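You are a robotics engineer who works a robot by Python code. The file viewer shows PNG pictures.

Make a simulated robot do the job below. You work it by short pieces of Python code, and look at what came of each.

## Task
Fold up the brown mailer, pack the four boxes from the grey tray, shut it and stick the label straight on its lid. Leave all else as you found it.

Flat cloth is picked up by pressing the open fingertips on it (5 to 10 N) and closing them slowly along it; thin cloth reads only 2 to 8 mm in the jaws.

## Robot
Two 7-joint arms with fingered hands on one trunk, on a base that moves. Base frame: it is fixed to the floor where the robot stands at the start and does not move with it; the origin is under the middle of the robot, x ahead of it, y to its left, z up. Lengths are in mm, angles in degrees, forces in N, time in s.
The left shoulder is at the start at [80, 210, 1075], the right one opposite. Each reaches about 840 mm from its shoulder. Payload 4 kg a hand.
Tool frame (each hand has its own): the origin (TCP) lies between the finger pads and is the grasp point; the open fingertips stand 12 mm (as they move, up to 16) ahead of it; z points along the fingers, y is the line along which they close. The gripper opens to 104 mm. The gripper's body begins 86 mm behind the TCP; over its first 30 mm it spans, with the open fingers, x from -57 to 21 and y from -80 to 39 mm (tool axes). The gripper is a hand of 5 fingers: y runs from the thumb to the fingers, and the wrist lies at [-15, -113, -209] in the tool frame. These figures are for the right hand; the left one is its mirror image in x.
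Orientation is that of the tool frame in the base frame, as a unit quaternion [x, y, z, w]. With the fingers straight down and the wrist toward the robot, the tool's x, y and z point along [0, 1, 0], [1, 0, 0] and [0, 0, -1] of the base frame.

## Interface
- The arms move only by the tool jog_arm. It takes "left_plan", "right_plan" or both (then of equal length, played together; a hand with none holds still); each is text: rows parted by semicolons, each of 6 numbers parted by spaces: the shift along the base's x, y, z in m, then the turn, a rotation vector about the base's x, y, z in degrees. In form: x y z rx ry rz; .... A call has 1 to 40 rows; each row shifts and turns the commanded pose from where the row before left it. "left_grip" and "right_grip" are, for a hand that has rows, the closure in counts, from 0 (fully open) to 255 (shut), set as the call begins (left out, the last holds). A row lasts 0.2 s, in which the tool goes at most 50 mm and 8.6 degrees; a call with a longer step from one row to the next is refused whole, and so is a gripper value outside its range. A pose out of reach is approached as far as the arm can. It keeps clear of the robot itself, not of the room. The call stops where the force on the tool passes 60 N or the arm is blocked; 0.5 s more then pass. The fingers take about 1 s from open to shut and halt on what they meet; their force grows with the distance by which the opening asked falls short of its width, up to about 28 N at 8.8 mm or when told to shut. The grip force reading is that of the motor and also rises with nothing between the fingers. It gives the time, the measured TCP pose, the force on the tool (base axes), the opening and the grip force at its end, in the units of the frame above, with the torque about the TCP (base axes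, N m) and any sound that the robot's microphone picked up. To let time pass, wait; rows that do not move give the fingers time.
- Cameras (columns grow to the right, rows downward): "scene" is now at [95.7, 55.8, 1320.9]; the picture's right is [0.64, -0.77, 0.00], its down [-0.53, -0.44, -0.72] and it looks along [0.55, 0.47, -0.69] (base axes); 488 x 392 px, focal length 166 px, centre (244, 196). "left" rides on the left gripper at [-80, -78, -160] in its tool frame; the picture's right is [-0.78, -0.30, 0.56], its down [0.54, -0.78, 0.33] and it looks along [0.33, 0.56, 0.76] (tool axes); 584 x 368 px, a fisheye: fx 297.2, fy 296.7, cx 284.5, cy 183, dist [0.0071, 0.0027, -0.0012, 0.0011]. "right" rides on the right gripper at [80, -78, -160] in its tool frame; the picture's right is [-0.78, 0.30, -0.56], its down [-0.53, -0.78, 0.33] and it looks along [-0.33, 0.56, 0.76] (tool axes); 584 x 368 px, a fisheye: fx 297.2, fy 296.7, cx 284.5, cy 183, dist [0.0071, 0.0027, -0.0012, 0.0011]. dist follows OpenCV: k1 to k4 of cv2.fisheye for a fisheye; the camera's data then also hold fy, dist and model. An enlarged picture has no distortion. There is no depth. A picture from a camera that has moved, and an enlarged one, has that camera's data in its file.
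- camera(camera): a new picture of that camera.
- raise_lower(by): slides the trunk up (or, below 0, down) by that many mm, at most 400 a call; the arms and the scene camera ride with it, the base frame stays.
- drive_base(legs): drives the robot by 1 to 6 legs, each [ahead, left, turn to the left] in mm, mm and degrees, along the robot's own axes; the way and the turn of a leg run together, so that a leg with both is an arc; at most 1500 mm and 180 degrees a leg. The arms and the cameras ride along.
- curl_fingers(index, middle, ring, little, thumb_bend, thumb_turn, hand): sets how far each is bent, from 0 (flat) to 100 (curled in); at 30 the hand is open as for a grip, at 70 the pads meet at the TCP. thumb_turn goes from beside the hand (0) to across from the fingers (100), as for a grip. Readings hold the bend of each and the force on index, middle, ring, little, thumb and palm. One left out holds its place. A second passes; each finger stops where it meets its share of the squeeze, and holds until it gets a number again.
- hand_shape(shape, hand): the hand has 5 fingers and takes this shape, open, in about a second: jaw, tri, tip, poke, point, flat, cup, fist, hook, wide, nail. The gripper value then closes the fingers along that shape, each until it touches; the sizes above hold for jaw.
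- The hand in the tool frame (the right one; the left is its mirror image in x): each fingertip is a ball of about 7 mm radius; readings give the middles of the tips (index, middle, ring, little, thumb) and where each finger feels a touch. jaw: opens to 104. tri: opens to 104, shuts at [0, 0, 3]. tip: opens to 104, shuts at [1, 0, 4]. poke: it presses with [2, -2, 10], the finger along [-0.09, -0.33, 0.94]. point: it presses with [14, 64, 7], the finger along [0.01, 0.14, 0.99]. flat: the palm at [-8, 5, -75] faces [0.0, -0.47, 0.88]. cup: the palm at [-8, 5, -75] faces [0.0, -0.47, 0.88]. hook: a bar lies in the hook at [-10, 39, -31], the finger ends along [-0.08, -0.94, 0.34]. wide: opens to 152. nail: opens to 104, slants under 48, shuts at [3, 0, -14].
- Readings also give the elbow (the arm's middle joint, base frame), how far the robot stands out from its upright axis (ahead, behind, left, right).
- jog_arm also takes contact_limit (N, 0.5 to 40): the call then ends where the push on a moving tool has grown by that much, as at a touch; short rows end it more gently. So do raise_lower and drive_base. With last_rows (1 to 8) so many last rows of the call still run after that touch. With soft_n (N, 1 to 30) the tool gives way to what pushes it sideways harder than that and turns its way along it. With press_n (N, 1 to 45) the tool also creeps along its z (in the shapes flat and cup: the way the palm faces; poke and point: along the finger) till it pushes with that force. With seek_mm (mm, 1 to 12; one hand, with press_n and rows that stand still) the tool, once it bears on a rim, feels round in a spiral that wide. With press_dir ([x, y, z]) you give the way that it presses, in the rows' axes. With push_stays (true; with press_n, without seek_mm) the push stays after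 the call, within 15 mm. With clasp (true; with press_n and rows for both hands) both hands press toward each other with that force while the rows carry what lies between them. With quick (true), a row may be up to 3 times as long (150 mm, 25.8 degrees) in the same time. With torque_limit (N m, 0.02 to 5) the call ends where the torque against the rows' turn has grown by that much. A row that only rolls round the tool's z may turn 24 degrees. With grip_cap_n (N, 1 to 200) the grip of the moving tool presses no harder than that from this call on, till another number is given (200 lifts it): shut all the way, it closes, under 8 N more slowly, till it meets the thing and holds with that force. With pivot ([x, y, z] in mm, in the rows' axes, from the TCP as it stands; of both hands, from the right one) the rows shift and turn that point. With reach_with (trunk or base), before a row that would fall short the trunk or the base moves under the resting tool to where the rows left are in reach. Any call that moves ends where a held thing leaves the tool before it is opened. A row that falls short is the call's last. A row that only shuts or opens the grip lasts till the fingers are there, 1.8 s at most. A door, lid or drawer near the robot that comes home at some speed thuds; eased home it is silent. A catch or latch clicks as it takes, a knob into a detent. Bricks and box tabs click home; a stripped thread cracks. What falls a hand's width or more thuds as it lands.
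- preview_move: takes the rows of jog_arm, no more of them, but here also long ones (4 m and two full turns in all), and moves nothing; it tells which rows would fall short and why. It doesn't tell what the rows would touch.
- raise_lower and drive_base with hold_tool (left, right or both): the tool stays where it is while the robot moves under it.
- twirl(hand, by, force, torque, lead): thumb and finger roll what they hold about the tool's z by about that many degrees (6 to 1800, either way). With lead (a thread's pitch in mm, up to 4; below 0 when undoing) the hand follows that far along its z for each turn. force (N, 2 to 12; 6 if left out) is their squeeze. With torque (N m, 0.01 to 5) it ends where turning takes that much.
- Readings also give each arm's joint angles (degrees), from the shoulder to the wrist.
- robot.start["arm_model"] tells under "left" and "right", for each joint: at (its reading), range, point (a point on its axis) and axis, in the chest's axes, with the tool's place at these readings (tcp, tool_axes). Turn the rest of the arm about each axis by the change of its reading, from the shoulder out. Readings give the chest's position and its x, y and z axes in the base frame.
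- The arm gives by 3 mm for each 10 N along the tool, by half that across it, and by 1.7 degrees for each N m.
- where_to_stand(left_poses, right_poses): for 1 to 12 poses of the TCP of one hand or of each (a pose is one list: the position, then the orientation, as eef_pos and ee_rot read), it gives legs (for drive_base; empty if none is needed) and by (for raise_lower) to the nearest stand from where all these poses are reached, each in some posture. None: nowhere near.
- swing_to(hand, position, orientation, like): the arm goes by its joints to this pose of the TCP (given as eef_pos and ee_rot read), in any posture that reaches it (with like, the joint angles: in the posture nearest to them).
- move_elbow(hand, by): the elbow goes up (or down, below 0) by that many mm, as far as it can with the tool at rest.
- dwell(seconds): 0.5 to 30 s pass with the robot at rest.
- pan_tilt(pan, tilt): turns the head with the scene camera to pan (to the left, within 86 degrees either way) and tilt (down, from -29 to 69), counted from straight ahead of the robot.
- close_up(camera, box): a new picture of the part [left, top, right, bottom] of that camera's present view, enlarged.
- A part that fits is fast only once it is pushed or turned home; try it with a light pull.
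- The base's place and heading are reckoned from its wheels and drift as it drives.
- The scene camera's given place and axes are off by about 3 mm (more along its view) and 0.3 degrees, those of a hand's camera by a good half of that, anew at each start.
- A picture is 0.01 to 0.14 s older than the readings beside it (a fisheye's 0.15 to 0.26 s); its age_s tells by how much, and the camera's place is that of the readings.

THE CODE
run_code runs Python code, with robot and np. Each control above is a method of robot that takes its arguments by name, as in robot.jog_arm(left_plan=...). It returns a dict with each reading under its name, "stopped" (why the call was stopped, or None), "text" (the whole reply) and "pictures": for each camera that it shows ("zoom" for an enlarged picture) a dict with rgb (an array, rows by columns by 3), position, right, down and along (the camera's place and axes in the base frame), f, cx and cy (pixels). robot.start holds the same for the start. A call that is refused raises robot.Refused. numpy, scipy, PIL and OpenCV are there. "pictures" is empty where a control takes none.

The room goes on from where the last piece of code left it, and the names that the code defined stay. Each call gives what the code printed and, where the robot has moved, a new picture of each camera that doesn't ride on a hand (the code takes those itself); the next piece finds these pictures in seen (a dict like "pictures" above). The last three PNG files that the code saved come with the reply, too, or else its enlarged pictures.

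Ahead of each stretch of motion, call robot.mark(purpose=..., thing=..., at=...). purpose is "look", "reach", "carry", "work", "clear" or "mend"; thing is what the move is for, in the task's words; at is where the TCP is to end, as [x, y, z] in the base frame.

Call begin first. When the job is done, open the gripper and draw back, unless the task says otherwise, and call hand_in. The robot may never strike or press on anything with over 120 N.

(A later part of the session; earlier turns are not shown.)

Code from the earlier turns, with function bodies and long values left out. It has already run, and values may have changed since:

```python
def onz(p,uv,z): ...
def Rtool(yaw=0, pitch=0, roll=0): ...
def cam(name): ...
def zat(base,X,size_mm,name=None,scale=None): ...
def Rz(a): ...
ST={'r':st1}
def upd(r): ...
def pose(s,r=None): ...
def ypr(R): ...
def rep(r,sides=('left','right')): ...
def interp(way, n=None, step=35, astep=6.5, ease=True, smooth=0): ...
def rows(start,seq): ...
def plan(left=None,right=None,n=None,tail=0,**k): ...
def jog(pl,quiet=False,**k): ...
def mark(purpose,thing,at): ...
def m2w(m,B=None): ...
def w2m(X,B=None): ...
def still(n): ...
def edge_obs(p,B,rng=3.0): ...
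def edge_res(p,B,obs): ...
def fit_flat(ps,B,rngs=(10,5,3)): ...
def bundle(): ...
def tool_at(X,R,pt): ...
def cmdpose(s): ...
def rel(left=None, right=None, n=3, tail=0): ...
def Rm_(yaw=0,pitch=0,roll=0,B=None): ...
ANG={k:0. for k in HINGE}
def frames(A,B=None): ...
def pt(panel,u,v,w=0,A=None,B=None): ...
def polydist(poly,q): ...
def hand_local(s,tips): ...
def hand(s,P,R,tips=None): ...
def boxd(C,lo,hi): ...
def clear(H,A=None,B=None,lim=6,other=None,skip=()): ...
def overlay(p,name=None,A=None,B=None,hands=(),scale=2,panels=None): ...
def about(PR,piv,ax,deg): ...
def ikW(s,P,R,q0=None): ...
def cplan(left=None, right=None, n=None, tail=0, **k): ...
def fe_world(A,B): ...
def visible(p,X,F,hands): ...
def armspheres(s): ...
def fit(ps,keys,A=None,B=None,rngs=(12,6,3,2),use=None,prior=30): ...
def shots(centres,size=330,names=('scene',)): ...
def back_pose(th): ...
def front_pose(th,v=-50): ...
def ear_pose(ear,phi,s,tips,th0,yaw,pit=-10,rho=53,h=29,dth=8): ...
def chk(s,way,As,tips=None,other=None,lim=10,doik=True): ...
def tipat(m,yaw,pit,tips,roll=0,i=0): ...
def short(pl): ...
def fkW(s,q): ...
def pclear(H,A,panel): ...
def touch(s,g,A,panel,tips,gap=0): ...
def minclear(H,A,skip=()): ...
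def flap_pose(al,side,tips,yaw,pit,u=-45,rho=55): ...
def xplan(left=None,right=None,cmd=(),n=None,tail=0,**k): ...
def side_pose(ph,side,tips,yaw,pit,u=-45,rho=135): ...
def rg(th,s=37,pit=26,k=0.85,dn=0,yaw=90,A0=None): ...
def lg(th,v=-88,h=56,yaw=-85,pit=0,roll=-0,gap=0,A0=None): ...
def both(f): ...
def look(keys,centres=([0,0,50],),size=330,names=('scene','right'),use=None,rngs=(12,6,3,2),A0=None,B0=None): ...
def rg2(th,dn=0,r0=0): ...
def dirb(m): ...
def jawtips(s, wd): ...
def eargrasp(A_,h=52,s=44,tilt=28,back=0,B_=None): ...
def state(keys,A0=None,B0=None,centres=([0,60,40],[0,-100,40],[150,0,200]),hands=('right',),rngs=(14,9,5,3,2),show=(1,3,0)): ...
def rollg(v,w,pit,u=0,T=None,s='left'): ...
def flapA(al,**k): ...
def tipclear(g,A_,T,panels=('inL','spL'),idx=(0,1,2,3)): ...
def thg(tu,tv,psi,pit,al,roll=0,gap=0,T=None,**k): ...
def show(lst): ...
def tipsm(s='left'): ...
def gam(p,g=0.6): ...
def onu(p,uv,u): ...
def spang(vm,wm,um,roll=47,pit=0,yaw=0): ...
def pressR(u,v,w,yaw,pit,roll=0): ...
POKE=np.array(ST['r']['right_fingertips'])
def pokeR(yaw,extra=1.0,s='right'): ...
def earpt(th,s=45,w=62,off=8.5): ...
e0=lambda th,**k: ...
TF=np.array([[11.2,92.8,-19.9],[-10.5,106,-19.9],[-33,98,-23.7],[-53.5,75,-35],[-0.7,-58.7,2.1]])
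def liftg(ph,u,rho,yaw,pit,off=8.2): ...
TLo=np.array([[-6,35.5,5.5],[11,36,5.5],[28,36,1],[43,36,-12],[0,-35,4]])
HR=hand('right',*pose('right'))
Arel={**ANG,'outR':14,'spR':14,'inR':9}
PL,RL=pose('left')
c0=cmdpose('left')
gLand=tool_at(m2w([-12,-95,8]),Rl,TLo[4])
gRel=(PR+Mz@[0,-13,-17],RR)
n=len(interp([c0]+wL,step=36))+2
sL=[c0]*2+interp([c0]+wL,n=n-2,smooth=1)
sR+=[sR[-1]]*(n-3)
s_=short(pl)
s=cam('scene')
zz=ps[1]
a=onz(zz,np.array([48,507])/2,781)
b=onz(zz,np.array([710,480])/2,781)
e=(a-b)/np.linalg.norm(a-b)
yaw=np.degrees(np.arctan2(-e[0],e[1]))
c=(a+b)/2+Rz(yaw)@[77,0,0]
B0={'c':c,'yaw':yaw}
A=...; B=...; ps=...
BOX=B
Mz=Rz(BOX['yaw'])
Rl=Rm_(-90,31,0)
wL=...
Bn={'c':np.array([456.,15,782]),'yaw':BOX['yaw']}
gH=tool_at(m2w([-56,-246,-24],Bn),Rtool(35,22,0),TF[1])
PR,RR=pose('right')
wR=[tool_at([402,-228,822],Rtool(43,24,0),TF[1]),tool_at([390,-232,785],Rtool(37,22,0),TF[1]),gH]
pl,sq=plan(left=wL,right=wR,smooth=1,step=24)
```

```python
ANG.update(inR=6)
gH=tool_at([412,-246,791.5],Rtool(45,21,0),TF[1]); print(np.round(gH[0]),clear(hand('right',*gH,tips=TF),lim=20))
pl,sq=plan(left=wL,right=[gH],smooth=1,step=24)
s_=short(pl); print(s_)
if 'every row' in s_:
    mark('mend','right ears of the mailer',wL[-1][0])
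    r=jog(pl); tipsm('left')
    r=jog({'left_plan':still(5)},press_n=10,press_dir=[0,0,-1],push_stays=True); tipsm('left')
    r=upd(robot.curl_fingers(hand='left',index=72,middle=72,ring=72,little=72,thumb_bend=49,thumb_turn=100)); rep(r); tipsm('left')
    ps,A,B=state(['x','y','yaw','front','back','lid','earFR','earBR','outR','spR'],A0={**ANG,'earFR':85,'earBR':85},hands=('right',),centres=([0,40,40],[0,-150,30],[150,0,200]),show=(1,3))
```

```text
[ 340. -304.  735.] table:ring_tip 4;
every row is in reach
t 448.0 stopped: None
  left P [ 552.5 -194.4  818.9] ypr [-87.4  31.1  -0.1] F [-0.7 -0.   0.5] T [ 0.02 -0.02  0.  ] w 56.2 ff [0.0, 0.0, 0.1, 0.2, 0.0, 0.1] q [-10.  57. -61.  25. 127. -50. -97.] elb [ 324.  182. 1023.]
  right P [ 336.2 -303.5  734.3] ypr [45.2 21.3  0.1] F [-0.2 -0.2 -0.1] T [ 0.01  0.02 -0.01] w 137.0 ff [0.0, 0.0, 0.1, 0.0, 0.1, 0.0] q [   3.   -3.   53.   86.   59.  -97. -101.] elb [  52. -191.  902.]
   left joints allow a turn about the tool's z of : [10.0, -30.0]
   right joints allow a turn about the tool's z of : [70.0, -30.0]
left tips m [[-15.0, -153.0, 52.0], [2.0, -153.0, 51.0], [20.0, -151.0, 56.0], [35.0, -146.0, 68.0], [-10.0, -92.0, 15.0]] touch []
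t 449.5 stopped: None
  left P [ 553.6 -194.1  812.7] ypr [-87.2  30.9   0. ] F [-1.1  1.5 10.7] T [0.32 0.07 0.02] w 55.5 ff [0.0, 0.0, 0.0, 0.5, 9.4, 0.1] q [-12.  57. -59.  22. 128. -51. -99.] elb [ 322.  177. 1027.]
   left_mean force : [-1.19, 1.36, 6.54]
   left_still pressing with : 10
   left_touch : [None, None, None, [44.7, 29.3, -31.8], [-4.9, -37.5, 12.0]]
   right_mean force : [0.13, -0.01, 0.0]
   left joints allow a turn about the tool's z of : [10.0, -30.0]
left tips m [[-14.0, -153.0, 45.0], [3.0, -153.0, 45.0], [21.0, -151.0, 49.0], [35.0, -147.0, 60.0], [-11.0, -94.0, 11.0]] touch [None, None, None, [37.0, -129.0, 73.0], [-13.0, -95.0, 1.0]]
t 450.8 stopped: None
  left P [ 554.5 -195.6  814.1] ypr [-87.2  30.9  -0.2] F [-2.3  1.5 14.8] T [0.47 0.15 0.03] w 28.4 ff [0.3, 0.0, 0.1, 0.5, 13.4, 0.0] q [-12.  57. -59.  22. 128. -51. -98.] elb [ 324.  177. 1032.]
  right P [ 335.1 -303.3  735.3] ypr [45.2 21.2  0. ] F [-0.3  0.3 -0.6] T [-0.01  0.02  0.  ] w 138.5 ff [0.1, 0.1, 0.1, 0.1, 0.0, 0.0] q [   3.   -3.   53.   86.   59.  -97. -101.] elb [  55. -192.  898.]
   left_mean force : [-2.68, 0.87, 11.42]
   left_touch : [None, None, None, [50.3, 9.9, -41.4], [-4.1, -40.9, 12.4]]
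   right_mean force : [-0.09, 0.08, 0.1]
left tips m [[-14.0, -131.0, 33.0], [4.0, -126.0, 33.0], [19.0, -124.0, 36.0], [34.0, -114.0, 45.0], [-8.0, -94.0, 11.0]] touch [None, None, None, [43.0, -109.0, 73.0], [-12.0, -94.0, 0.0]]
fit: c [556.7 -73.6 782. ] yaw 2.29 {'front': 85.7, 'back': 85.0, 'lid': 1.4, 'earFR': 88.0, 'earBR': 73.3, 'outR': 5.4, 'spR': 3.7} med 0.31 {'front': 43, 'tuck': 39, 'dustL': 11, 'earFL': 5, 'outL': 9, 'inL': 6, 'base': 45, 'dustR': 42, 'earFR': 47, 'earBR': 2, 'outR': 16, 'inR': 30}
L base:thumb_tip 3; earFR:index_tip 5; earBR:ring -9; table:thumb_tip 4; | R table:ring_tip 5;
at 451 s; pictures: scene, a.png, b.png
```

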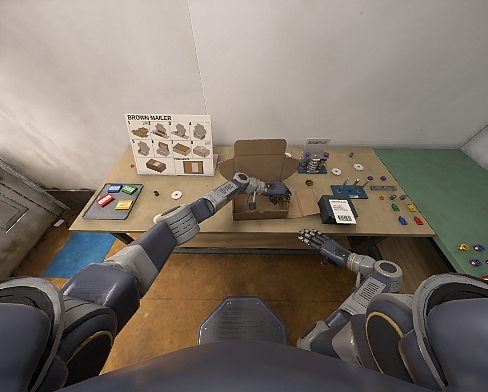

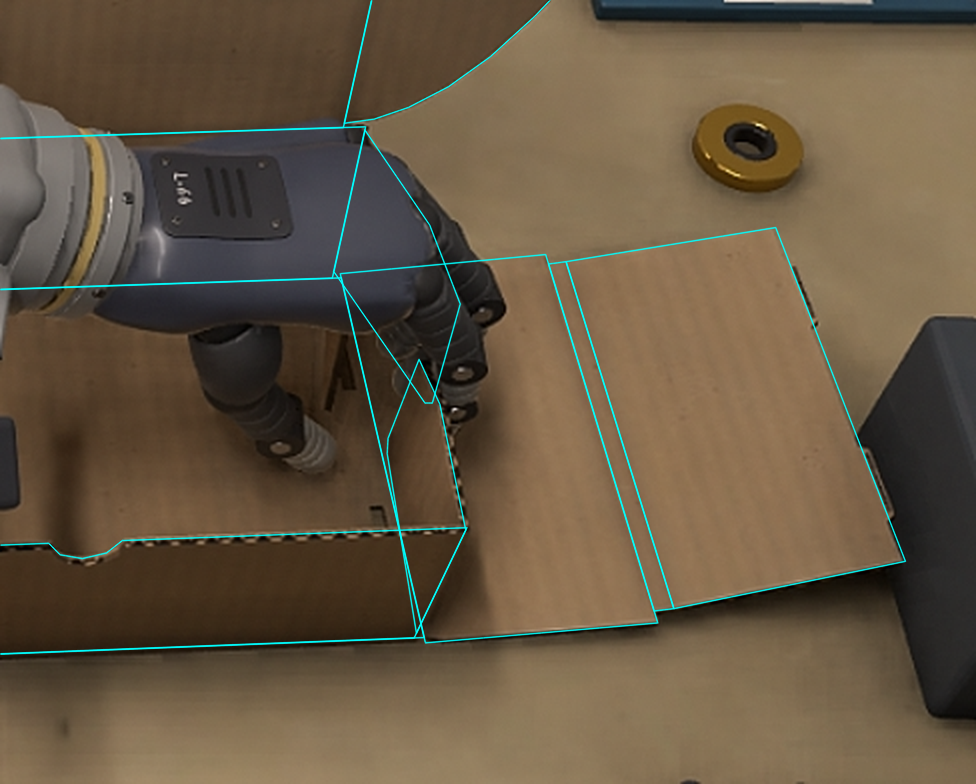

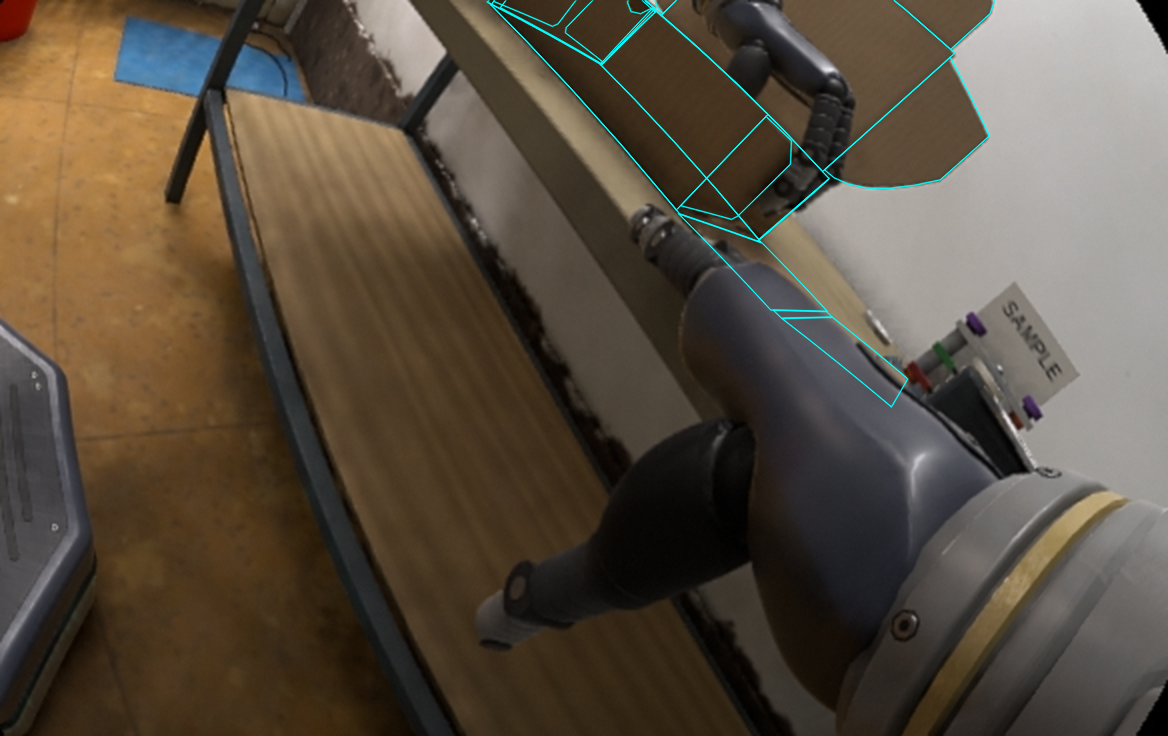

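```python
BOX=B; ANG.update(A); ANG.update(earBR=100)
c0=cmdpose('left'); d=np.array([-42.,98,0])
pl,sq=cplan(left=[(c0[0]+d,c0[1])],n=9,tail=1)
print(short(pl))
mark('mend','brown mailer',pose('left')[0]+d)
r=jog(pl,press_n=10,press_dir=[0,0,-1],push_stays=True)
BOX={'c':BOX['c']+d*0.95,'yaw':BOX['yaw']}
ps,A,B=state(['x','y','yaw','front','back','lid','earFR','outR','spR'],hands=('right',),centres=([0,40,40],[0,-150,30],[150,0,200]),rngs=(20,14,9,5,3,2),show=(1,3,0))
BOX=B; ANG.update(A); Mz=Rz(BOX['yaw']); tipsm('left'); tipsm('right')
```

```text
every row is in reach
t 453.3 stopped: None
  left P [511.5 -95.7 812.6] ypr [-87.3  30.8   0.1] F [-1.4  0.7  9.2] T [ 0.32  0.11 -0.03] w 21.0 ff [0.2, 0.1, 0.0, 0.7, 8.1, 0.1] q [ 16.  46. -68.  53. 114. -52. -88.] elb [276. 286. 983.]
   left_still pressing with : 10
   left_touch : [None, None, None, [48.9, 15.8, -40.1], [-8.2, -37.4, 10.6]]
   left joints allow a turn about the tool's z of : [60.0, -30.0]
fit: c [516.7  20.5 782. ] yaw 0.73 {'front': 85.6, 'back': 85.2, 'lid': 0.7, 'earFR': 81.7, 'outR': 5.3, 'spR': 4.2} med 0.32 {'front': 33, 'tuck': 34, 'dustL': 10, 'earFL': 2, 'outL': 8, 'inL': 6, 'base': 42, 'dustR': 34, 'earFR': 25, 'earBR': 25, 'outR': 32, 'inR': 52}
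L base:thumb_tip 3; earFR:index -9; earBR:little_tip -0; table:thumb_tip 4; | R table:middle_tip 5;
left tips m [[-12.0, -119.0, 30.0], [5.0, -118.0, 32.0], [19.0, -117.0, 35.0], [33.0, -114.0, 47.0], [-12.0, -88.0, 11.0]] touch [None, None, None, [42.0, -108.0, 73.0], [-16.0, -90.0, 2.0]]
right tips m [[-136.0, -256.0, 12.0], [-111.0, -265.0, 9.0], [-103.0, -286.0, 12.0], [-106.0, -319.0, 16.0], [-217.0, -354.0, -68.0]] touch []
at 453 s; pictures: scene, a.png, b.png, c.png
```

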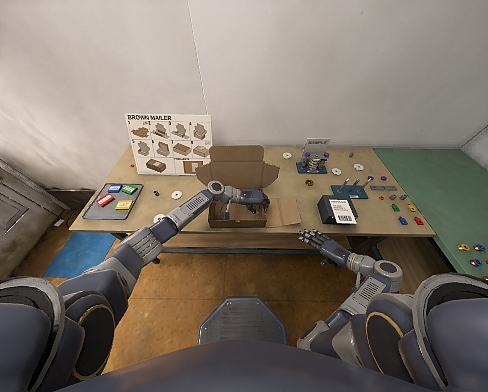

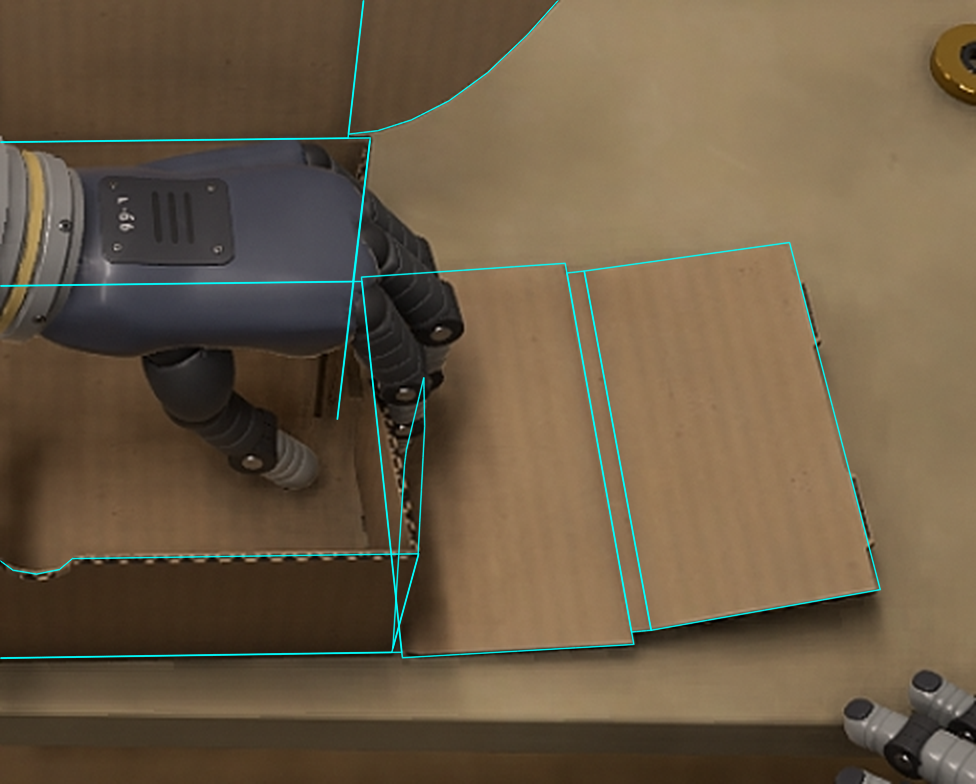

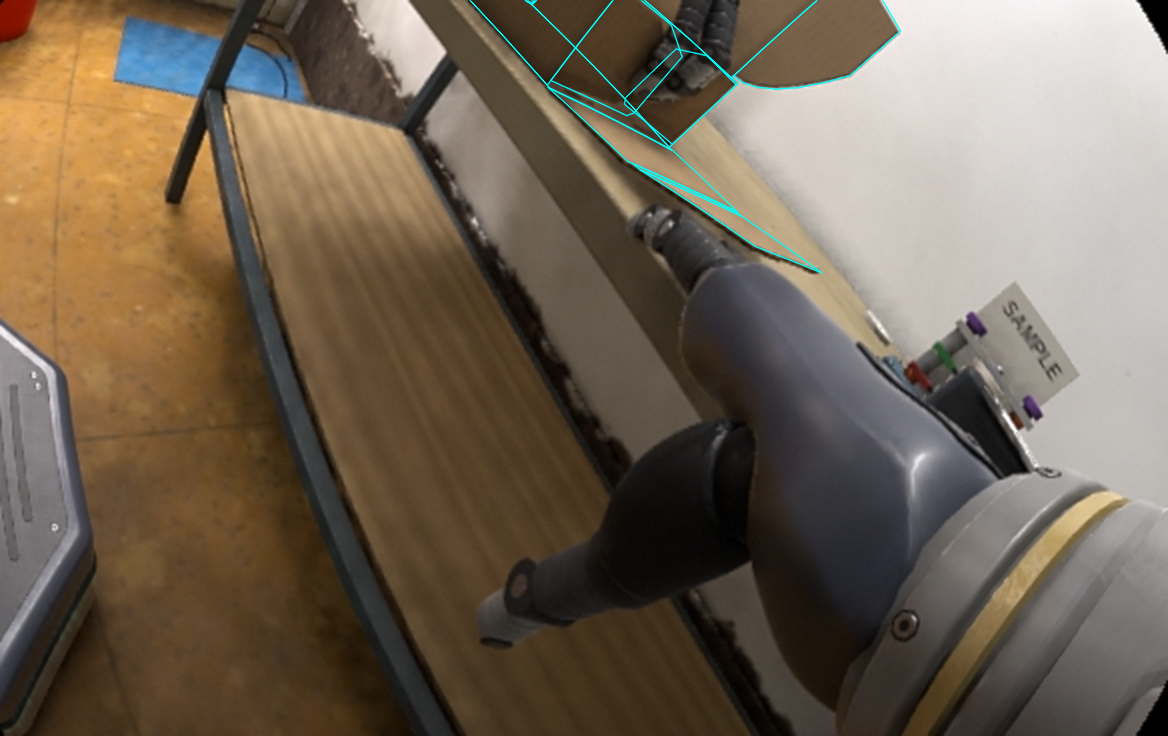

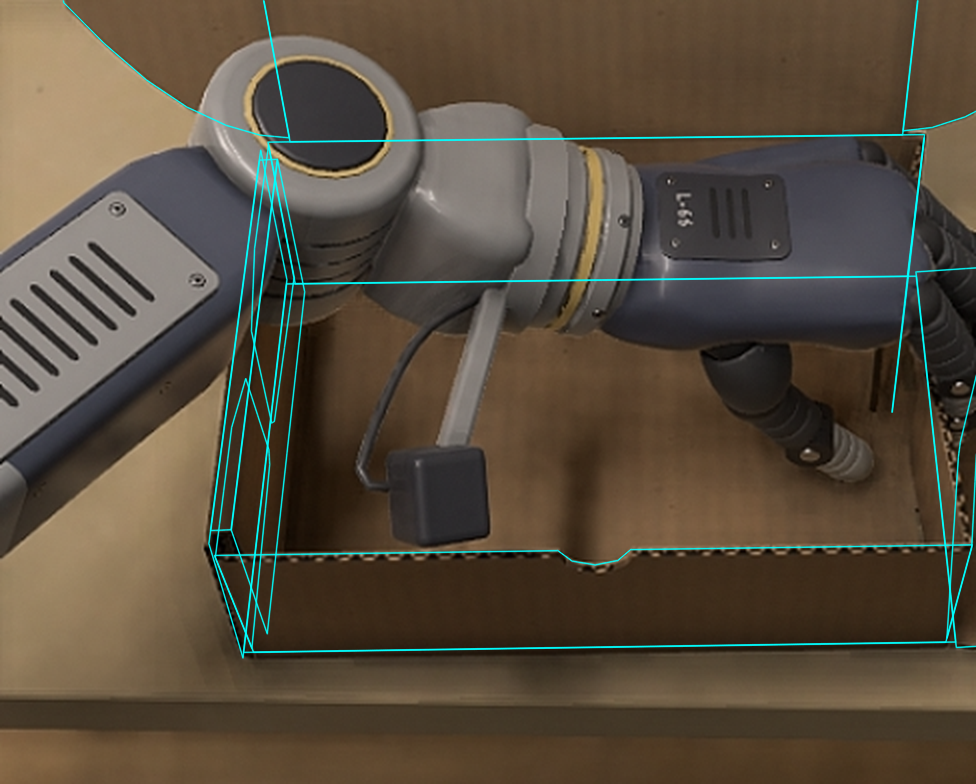

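```python
ANG.update(earFR=97,earBR=100)
TF=np.array(ST['r']['right_fingertips']); print(TF)
def rad(ph,u,yaw,pit,r=130): 
    return tool_at(m2w([u,-118-r*np.cos(np.radians(ph)),r*np.sin(np.radians(ph))-0.8]),Rm_(yaw,pit,0),TF[1])
wR=[tool_at(m2w([-78,-263,8]),Rm_(45,21,0),TF[1]),tool_at(m2w([-50,-251,9]),Rm_(45,21,0),TF[1]),rad(13,-45,45,21),rad(26,-42,46,20),rad(41,-36,50,20),rad(56,-24,63,21),rad(72,-8,85,25)]
HL=hand('left',*pose('left'))
pl,sq=plan(right=wR,smooth=1,step=20,astep=5.5)
for i,h in enumerate(sq['right']):
    tp=w2m(h[0]+h[1]@TF[1]); ph=np.degrees(np.arctan2(tp[2],-tp[1]-118))
    A_={**ANG,'outR':max(5.3,ph-2),'spR':8,'inR':6}
    print(i,np.round(tp),np.round(w2m(h[0]+h[1]@TF[4])),clear(hand('right',*h,tips=TF),A_,other=HL,lim=14))
print(short(pl))
print(np.round(ikW('right',*wR[-1])[0]))
T50=jawtips('right',50)
for v,w_,p_ in [(220,108,30),(184,127,30),(144,136,30),(107,139,30),(80,123,30),(72,104,30),(70,86,33),(65,61,19),(68,45,0)]:
    g=rollg(v,w_,p_,0,T50,'right'); print(v,w_,np.round(ikW('right',*g)[0]),np.round(ikW('right',*g)[1],1))
```

```text
[[ 12.   95.8 -25.4]
 [-11.7 106.5 -18.6]
 [-32.4  98.4 -24.5]
 [-54.3  76.6 -37.3]
 [ -1.1 -50.7   3.1]]
0 [-108. -264.    9.] [-215. -354.  -68.] table:middle_tip 4;
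1 [-101. -264.    9.] [-207. -354.  -68.] table:middle_tip 3;
2 [ -89. -264.    8.] [-195. -354.  -69.] table:middle_tip 2;
3 [ -73. -262.    8.] [-179. -353.  -69.] inR:middle_tip 13; table:middle_tip 2; dispenser:little 11;
4 [ -54. -254.    9.] [-160. -345.  -68.] inR:index_tip 7; table:middle_tip 3; dispenser:palm 2;
5 [ -47. -248.   17.] [-153. -338.  -60.] inR:index_tip -5; table:middle_tip 11; dispenser:palm 3;
6 [ -44. -242.   36.] [-150. -334.  -40.] inR:index_tip -7; dispenser:palm 5;
7 [ -43. -236.   53.] [-148. -330.  -22.] inR:index_tip -7; dispenser:palm 9;
8 [ -40. -227.   69.] [-143. -324.   -5.] inR:index_tip -7;
9 [ -36. -217.   84.] [-135. -317.   10.] inR:index_tip -7;
10 [ -33. -206.   95.] [-122. -314.   20.] inR:index_tip -5;
11 [ -27. -197.  103.] [-106. -312.   27.] inR:index_tip -2;
12 [ -23. -188.  109.] [ -91. -308.   31.] inR:middle_tip -0;
13 [ -19. -180.  113.] [ -76. -305.   34.] inR:middle_tip -0;
14 [ -15. -172.  117.] [ -62. -300.   36.] inR:middle_tip -0;
15 [ -12. -166.  120.] [ -48. -296.   37.] inR:middle_tip -0;
16 [ -10. -161.  122.] [ -38. -293.   37.] inR:middle_tip -0;
17 [  -8. -159.  123.] [ -32. -291.   37.] inR:middle_tip -0;
18 [  -8. -158.  123.] [ -30. -290.   37.] inR:middle_tip -0;
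every row is in reach
[ 49.  43. -46.  56.  91. -96. -94.]
220 108 [  42.   53.  -45.   42.  100. -101.  -99.] 0.0
184 127 [ 42.  52. -48.  51. 102. -97. -92.] 0.0
144 136 [ 39.  49. -46.  57. 100. -94. -87.] 0.0
107 139 [ 34.  46. -42.  61.  96. -92. -83.] 0.0
80 123 [ 29.  43. -36.  61.  90. -91. -83.] 0.0
72 104 [ 25.  41. -31.  59.  87. -91. -86.] 0.0
70 86 [ 23.  39. -26.  54.  86. -92. -91.] 0.0
65 61 [ 19.  39. -25.  60.  71. -91. -84.] 0.0
68 45 [ 10.  40. -22.  66.  51. -95. -74.] 0.0
at 453 s; pictures: scene
```

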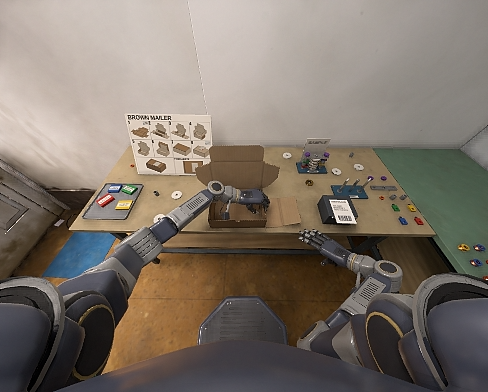

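```python
mark('work','right side flap of the mailer',wR[-1][0])
r=jog(pl); rep(r,['left']); tipsm('right'); tipsm('left')
ps,A,B=state(['x','y','yaw','front','back','lid','outR','spR'],A0={**ANG,'outR':66,'spR':14,'inR':10},hands=('right','left'),centres=([0,40,40],[0,-130,60],[150,0,200]),rngs=(20,14,9,5,3,2),show=(1,3,4))
```

```text
t 457.7 stopped: None
  right P [ 494.3 -225.5  843.6] ypr [85.3 25.4 -0. ] F [ 0.2 -1.5  1.7] T [0.2  0.02 0.01] w 136.0 ff [0.1, 1.7, 0.0, 0.0, 0.0, 0.0] q [  18.   38.   17.   57.   50. -116. -100.] elb [ 241. -252.  950.]
   left_still pressing with : 10
   left_touch : [None, [9.4, 22.4, 0.4], None, [49.9, 13.9, -41.5], [-0.3, -37.9, 10.5]]
   right_touch : [None, [-8.2, 113.9, -18.2], None, None, None]
   right joints allow a turn about the tool's z of : [290.0, -90.0]
t 457.7 stopped: None
  left P [510.8 -97.8 811.9] ypr [-87.3  31.2  -0. ] F [-2.3  0.1  7.6] T [0.15 0.03 0.06] w 23.0 ff [0.1, 1.8, 0.0, 0.4, 7.5, 0.0] q [ 16.  45. -68.  53. 114. -52. -88.] elb [275. 285. 980.]
   left_still pressing with : 10
   left_touch : [None, [9.4, 22.4, 0.4], None, [49.9, 13.9, -41.5], [-0.3, -37.9, 10.5]]
   right_touch : [None, [-8.2, 113.9, -18.2], None, None, None]
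   right joints allow a turn about the tool's z of : [290.0, -90.0]
right tips m [[-29.0, -169.0, 125.0], [-5.0, -160.0, 125.0], [15.0, -172.0, 127.0], [34.0, -198.0, 128.0], [-29.0, -292.0, 37.0]] touch [None, [-8.0, -152.0, 127.0], None, None, None]
left tips m [[-13.0, -121.0, 30.0], [3.0, -119.0, 31.0], [19.0, -119.0, 34.0], [33.0, -112.0, 44.0], [-12.0, -88.0, 10.0]] touch [None, [3.0, -137.0, 41.0], None, [42.0, -107.0, 73.0], [-9.0, -91.0, 1.0]]
fit: c [513.   23.4 782. ] yaw 0.11 {'front': 85.7, 'back': 83.7, 'lid': 2.3, 'outR': 64.0, 'spR': 17.7} med 0.40 {'front': 66, 'tuck': 36, 'dustL': 18, 'earFL': 1, 'outL': 13, 'inL': 11, 'base': 34, 'dustR': 48, 'earFR': 47, 'earBR': 9, 'outR': 32, 'inR': 69}
L base:thumb_tip 2; earFR:thumb_tip 6; earBR:little_tip -1; outR:middle -1; spR:middle 7; inR:middle 9; table:thumb_tip 4; | R inR:middle_tip 4;
at 458 s; pictures: scene, a.png, b.png, c.png
```

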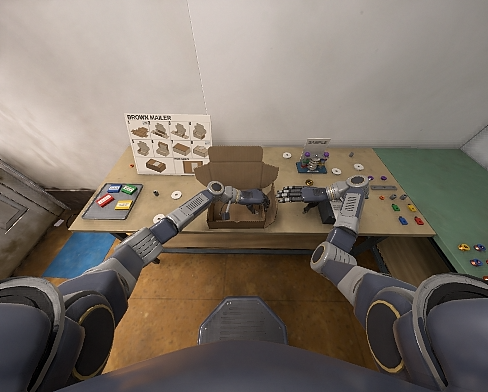

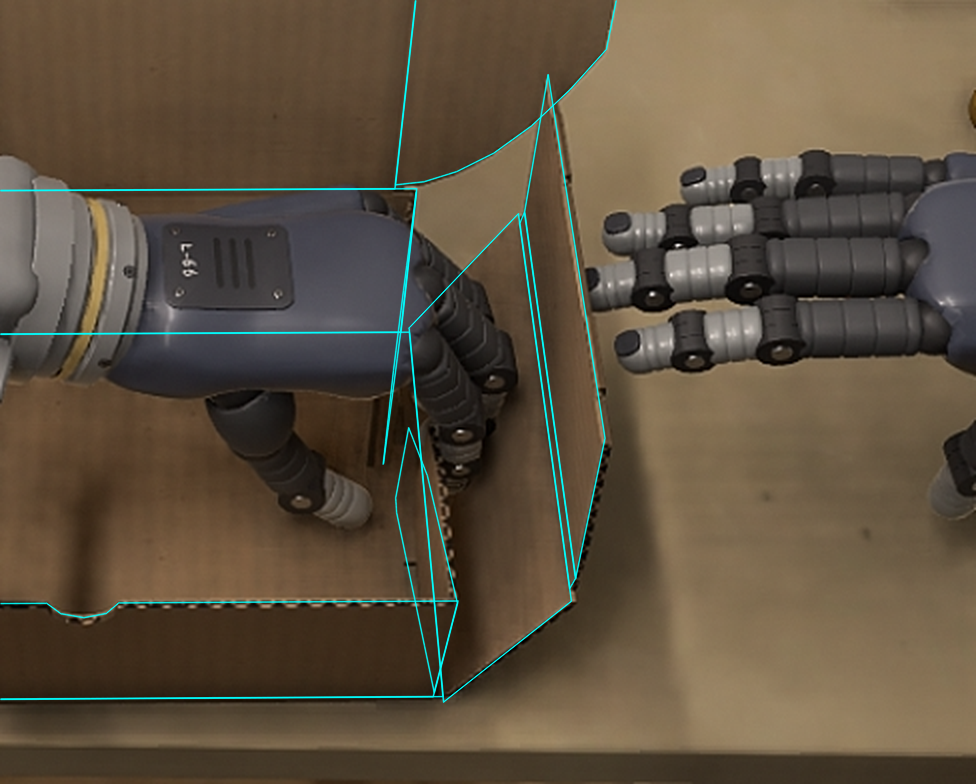

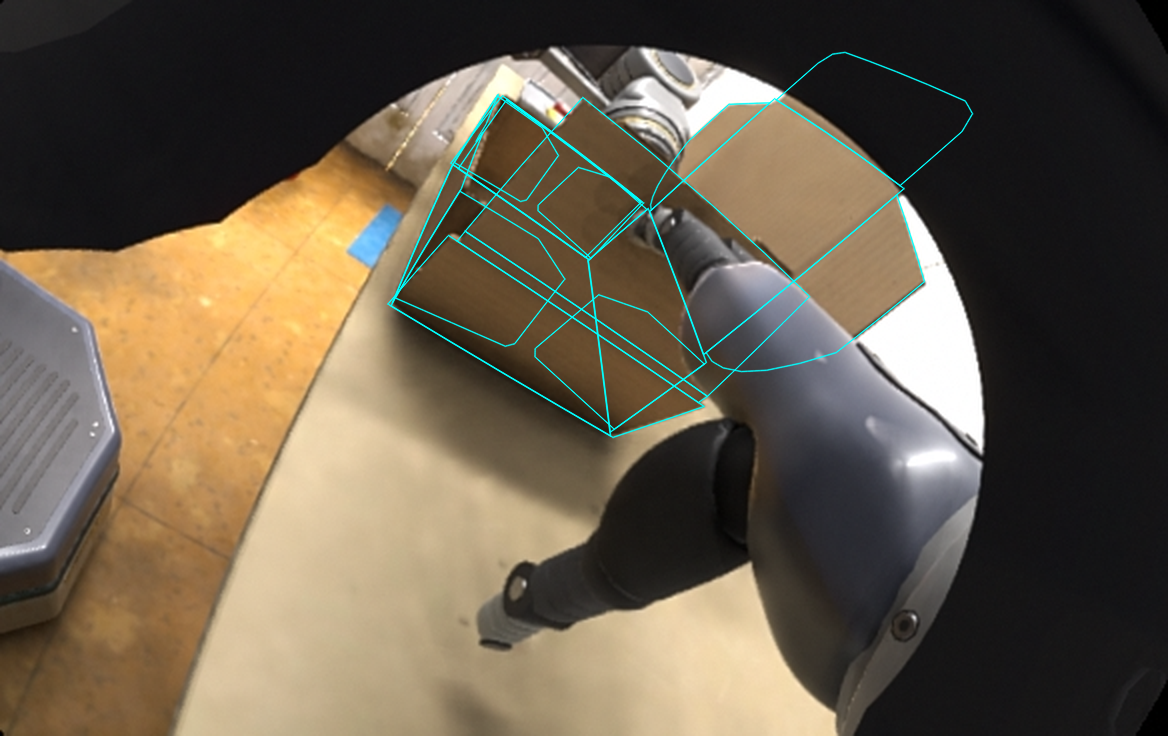

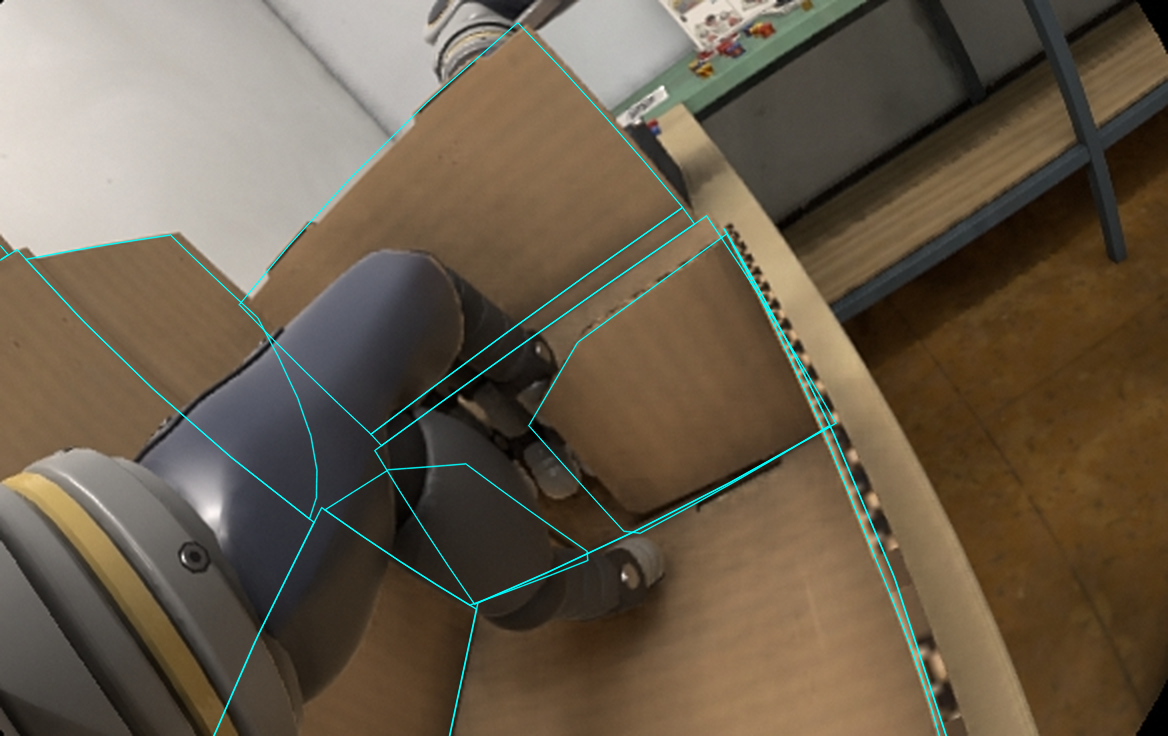

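```python
BOX=B; ANG.update(A); Mz=Rz(BOX['yaw'])
g0=rollg(245,69,28,-3,T50,'right')
path=[(222,100,30),(184,127,30),(144,136,30),(107,139,30),(80,123,30),(72,104,30),(70,86,33),(65,61,19),(68,45,0)]
pl,sq=plan(right=[g0]+[rollg(v,w_,p_,0,T50,'right') for v,w_,p_ in path],smooth=1,step=25)
print(len(sq['right']),robot.preview_move(**pl)['text'][:900])
print(np.round(g0[0]),np.round(ikW('right',*g0)[0]),np.round(ikW('right',*g0)[3]))
```

```text
21 every row is in reach
right fingertips at the last pose, as now bent (base frame): [[497.0, 489.0, 855.0], [513.0, 507.0, 848.0], [535.0, 511.0, 856.0], [564.0, 500.0, 867.0], [571.0, 362.0, 828.0]]
[ 511. -253.  841.] [  44.   53.  -50.   38.  101. -100. -105.] [ 235. -384. 1006.]
at 458 s; pictures: scene
```

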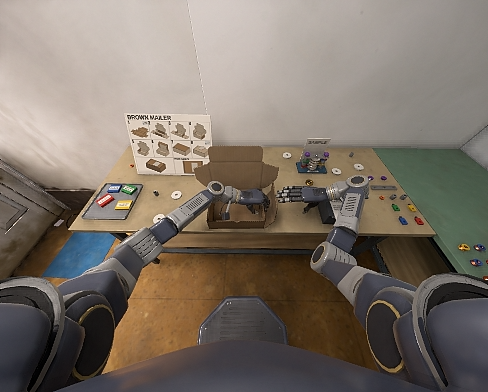

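```python
g0=rollg(240,72,28,-3,T50,'right')
print(clear(hand('right',*g0,tips=T50),{**ANG,'outR':33,'spR':10,'inR':6},lim=25))
pl,sq=plan(right=[g0],n=6)
pl['left_plan']=still(6)
mark('clear','right ears of the mailer',pose('left')[0])
r=jog(pl,right_grip=130,left_grip=117); tipsm('right'); tipsm('left')
ps,A,B=state(['x','y','yaw','front','back','lid','outR','spR','earFR','earBR'],A0={**ANG,'outR':38,'spR':10,'inR':7,'earFR':80,'earBR':80},hands=('right','left'),centres=([0,40,40],[0,-150,50],[150,0,200]),rngs=(20,14,9,5,3,2),show=(1,3))
```

```text
inR:middle -4;
t 460.2 stopped: None
  left P [ 510.2 -100.   821.7] ypr [-86.9  30.6  -0.1] F [-1.5 -5.2 27. ] T [0.96 0.21 0.16] w 72.8 ff [0.0, 0.0, 0.1, 0.0, 27.0, 0.0] q [ 16.  46. -68.  54. 113. -51. -86.] elb [278. 286. 984.]
  right P [ 509.4 -248.5  842.6] ypr [90.5 27.5 -0.2] F [ 0.1 -0.6  1. ] T [ 0.05 -0.    0.01] w 50.5 ff [0.0, 0.5, 0.1, 0.0, 0.0, 0.0] q [  25.   47.    7.   39.   54. -115. -108.] elb [ 268. -294.  977.]
   left_touch : [None, None, None, None, [-1.6, -57.0, 9.2]]
   right_touch : [None, [-11.1, 56.7, -15.1], None, None, None]
   left joints allow a turn about the tool's z of : [60.0, -30.0]
   right joints allow a turn about the tool's z of : [290.0, -40.0]
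right tips m [[-11.0, -242.0, 72.0], [7.0, -243.0, 72.0], [23.0, -242.0, 76.0], [38.0, -246.0, 87.0], [-3.0, -302.0, 42.0]] touch [None, [7.0, -229.0, 100.0], None, None, None]
left tips m [[-8.0, -155.0, 56.0], [9.0, -155.0, 54.0], [26.0, -152.0, 57.0], [40.0, -148.0, 69.0], [-3.0, -81.0, 11.0]] touch [None, None, None, None, [-7.0, -79.0, 3.0]]
fit: c [514.3  30.4 782. ] yaw 0.71 {'front': 86.6, 'back': 85.0, 'lid': -0.7, 'outR': 34.9, 'spR': 7.3, 'earFR': 81.7, 'earBR': 78.7} med 0.47 {'front': 59, 'tuck': 68, 'dustL': 15, 'earFL': 3, 'outL': 17, 'inL': 16, 'base': 42, 'dustR': 49, 'earFR': 55, 'earBR': 16, 'outR': 17, 'inR': 51}
L base:thumb_tip 3; outR:middle_tip 12; table:thumb_tip 4; | R inR:middle 4;
at 460 s; pictures: scene, a.png, b.png
```

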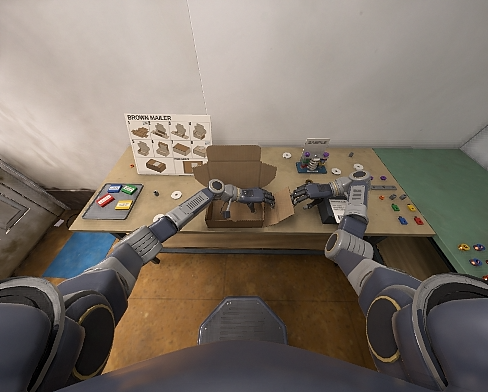

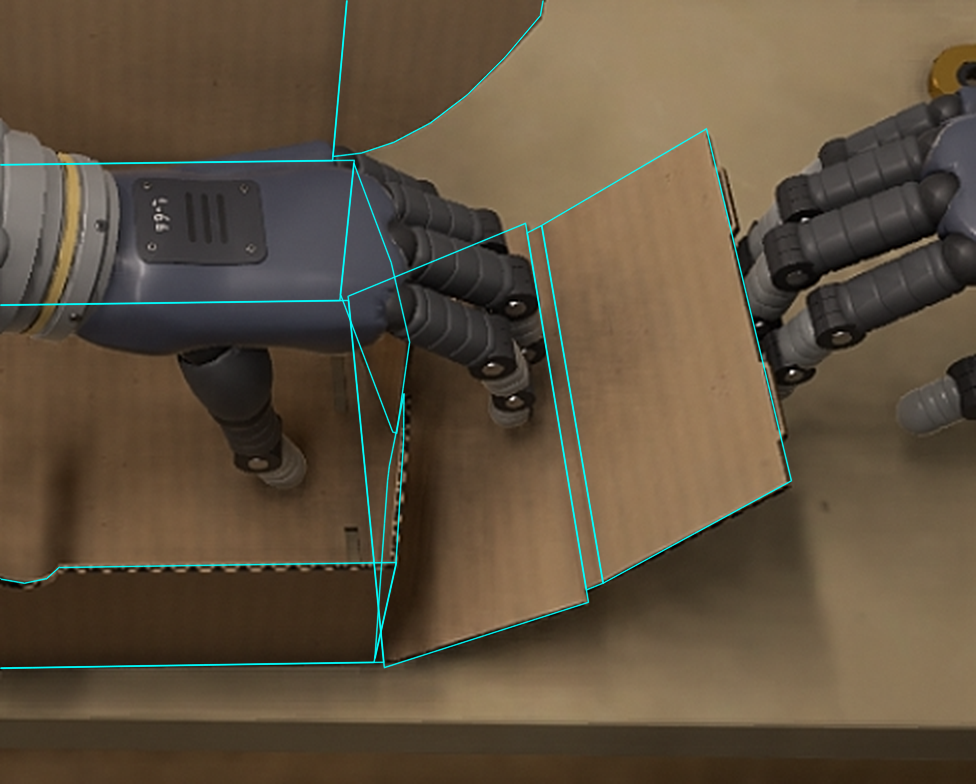

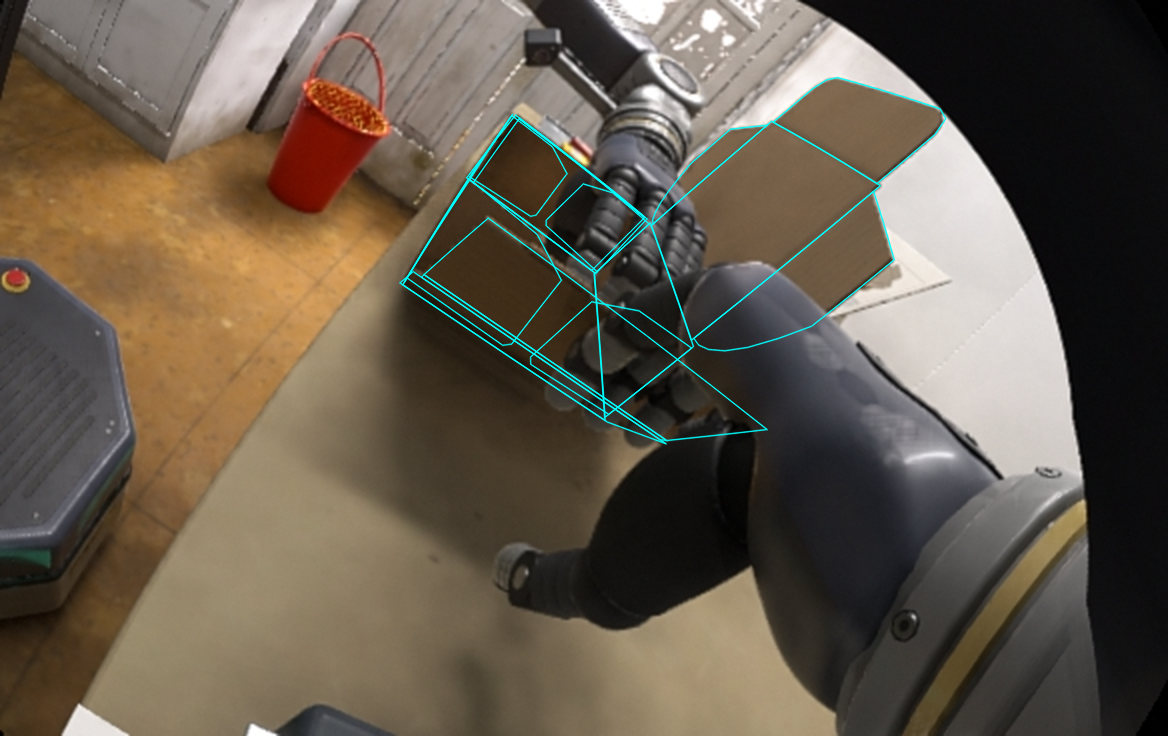

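```python
BOX=B; ANG.update(A); ANG.update(inR=6); Mz=Rz(BOX['yaw'])
POKEL=POKE*np.array([-1,1,1])
PL,RL=pose('left'); c0=cmdpose('left'); print(np.round(w2m(c0[0])),np.round(w2m(PL)),np.round(ypr(c0[1]),1))
Rk=pokeR(-75,s='left'); print(np.round(ypr(Rk),1))
gHov=(m2w([-22,20,62]),Rk)
wL=[(PL+[0,0,8],RL),(PL+[0,0,40],RL),(PL+Mz@[-6,60,46],Rm_(-84,28,-2)),gHov]
pl,sq=cplan(left=wL,smooth=1,step=30)
HR=hand('right',*pose('right'))
for i,g in enumerate(sq['left']): print(i,np.round(w2m(g[0]+g[1]@TLo[4])),np.round(w2m(g[0]+g[1]@TLo[1])),clear(hand('left',*g,tips=TLo),other=HR,lim=12))
gA=tool_at(m2w([-22,20,9]),Rk,POKEL[0]); print(clear(hand('left',*gA,tips=POKEL),lim=20),'| hover',clear(hand('left',*gHov,tips=POKEL),lim=20))
print(short(pl))
```

```text
[  -6. -128.   25.] [  -6. -130.   40.] [-84.6  29.1  -0.2]
[-74.3  20.3  -5.2]
0 [  -8. -100.   11.] [   7. -162.   45.] base:thumb_tip 3; earBR:little 9; outR:index_tip 3; spR:index_tip 9; table:thumb_tip 4;
1 [  -7. -102.   30.] [   7. -164.   65.] 
2 [  -7. -102.   58.] [   7. -164.   93.] 
3 [ -9. -87.  63.] [   6. -149.   96.] 
4 [-14. -54.  65.] [   4. -115.   98.] 
5 [-18. -26.  66.] [  3. -88.  96.] 
6 [-22.  -0.  62.] [  1. -62.  90.] 
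7 [-27.  25.  56.] [ -0. -37.  81.] 
8 [-30.  44.  49.] [ -1. -18.  72.] 
9 [-32.  50.  46.] [ -2. -11.  68.] 
base:index_tip 2; front:thumb 17; earFL:wrist 14; outL:wrist 10; spL:wrist 10; inL:wrist 12; table:index_tip 3; | hover 
every row is in reach
at 463 s; pictures: scene
```

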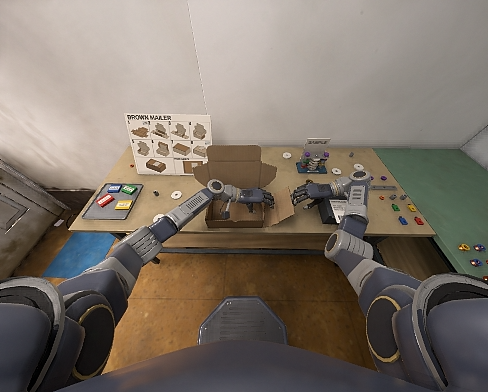

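```python
gHov=(m2w([-22,14,60]),Rk)
wL=[(PL+[0,0,8],RL),(PL+[0,0,42],RL),(PL+Mz@[-6,60,48],Rm_(-84,28,-2)),gHov]
pl,sq=cplan(left=wL,smooth=1,step=30)
mark('reach','floor of the mailer',m2w([-22,14,9]))
r=jog(pl)
r=upd(robot.hand_shape(shape='poke',hand='left')); rep(r); tipsm('left'); tipsm('right'); print(r['left_fingertips'])
ps,A,B=state(['x','y','yaw','front','back','lid','outR','spR','earFR','earBR'],hands=('right','left'),centres=([0,40,40],[0,-150,50],[150,0,200]),rngs=(20,14,9,5,3,2),show=(1,0))
```

```text
t 467.4 stopped: None
  left P [492.5  46.1 842. ] ypr [-77.2  22.8  -5.2] F [-0.7  0.6  0. ] T [-0.03 -0.01  0.02] w 56.4 ff [0.0, 0.0, 0.0, 0.0, 0.0, 0.1] q [ 46.  46. -79.  76. 101. -58. -66.] elb [213. 381. 988.]
   left joints allow a turn about the tool's z of : [120.0, -210.0]
t 469.0 stopped: None
  left P [492.4  46.  841.9] ypr [-77.2  22.8  -5.2] F [ 0.5 -0.7  0. ] T [ 0.    0.   -0.02] w 0.1 ff [0.0, 0.0, 0.1, 0.0, 0.1, 0.0] q [ 46.  46. -79.  76. 101. -58. -66.] elb [210. 379. 988.]
  right P [ 511.5 -247.3  841.9] ypr [90.5 27.5  0.1] F [-0.6 -0.4 -0.1] T [0.   0.   0.03] w 50.3 ff [0.0, 0.2, 0.0, 0.0, 0.0, 0.0] q [  25.   47.    7.   40.   54. -115. -108.] elb [ 266. -292.  980.]
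   right_touch : [None, [-12.5, 55.5, -15.8], None, None, None]
left tips m [[-22.0, 7.0, 59.0], [-14.0, 38.0, 95.0], [1.0, 49.0, 104.0], [14.0, 54.0, 106.0], [-31.0, 29.0, 96.0]] touch []
right tips m [[-12.0, -247.0, 71.0], [5.0, -247.0, 71.0], [21.0, -248.0, 75.0], [36.0, -252.0, 86.0], [-6.0, -307.0, 41.0]] touch [None, [6.0, -236.0, 100.0], None, None, None]
[[-2.3, 7.2, 4.4], [9.2, -3.9, -41.1], [25.3, -7.0, -53.7], [38.9, -7.8, -56.9], [-9.8, 0.2, -38.8]]
fit: c [515.4  31.8 782. ] yaw 0.22 {'front': 85.9, 'back': 85.4, 'lid': -0.6, 'outR': 34.6, 'spR': 8.4, 'earFR': 81.6, 'earBR': 79.4} med 0.45 {'front': 75, 'tuck': 77, 'dustL': 36, 'earFL': 2, 'earBL': 1, 'outL': 22, 'inL': 22, 'base': 66, 'dustR': 53, 'earFR': 51, 'earBR': 49, 'outR': 25, 'inR': 63}
L  | R inR:middle 3;
at 469 s; pictures: scene, a.png, b.png
```

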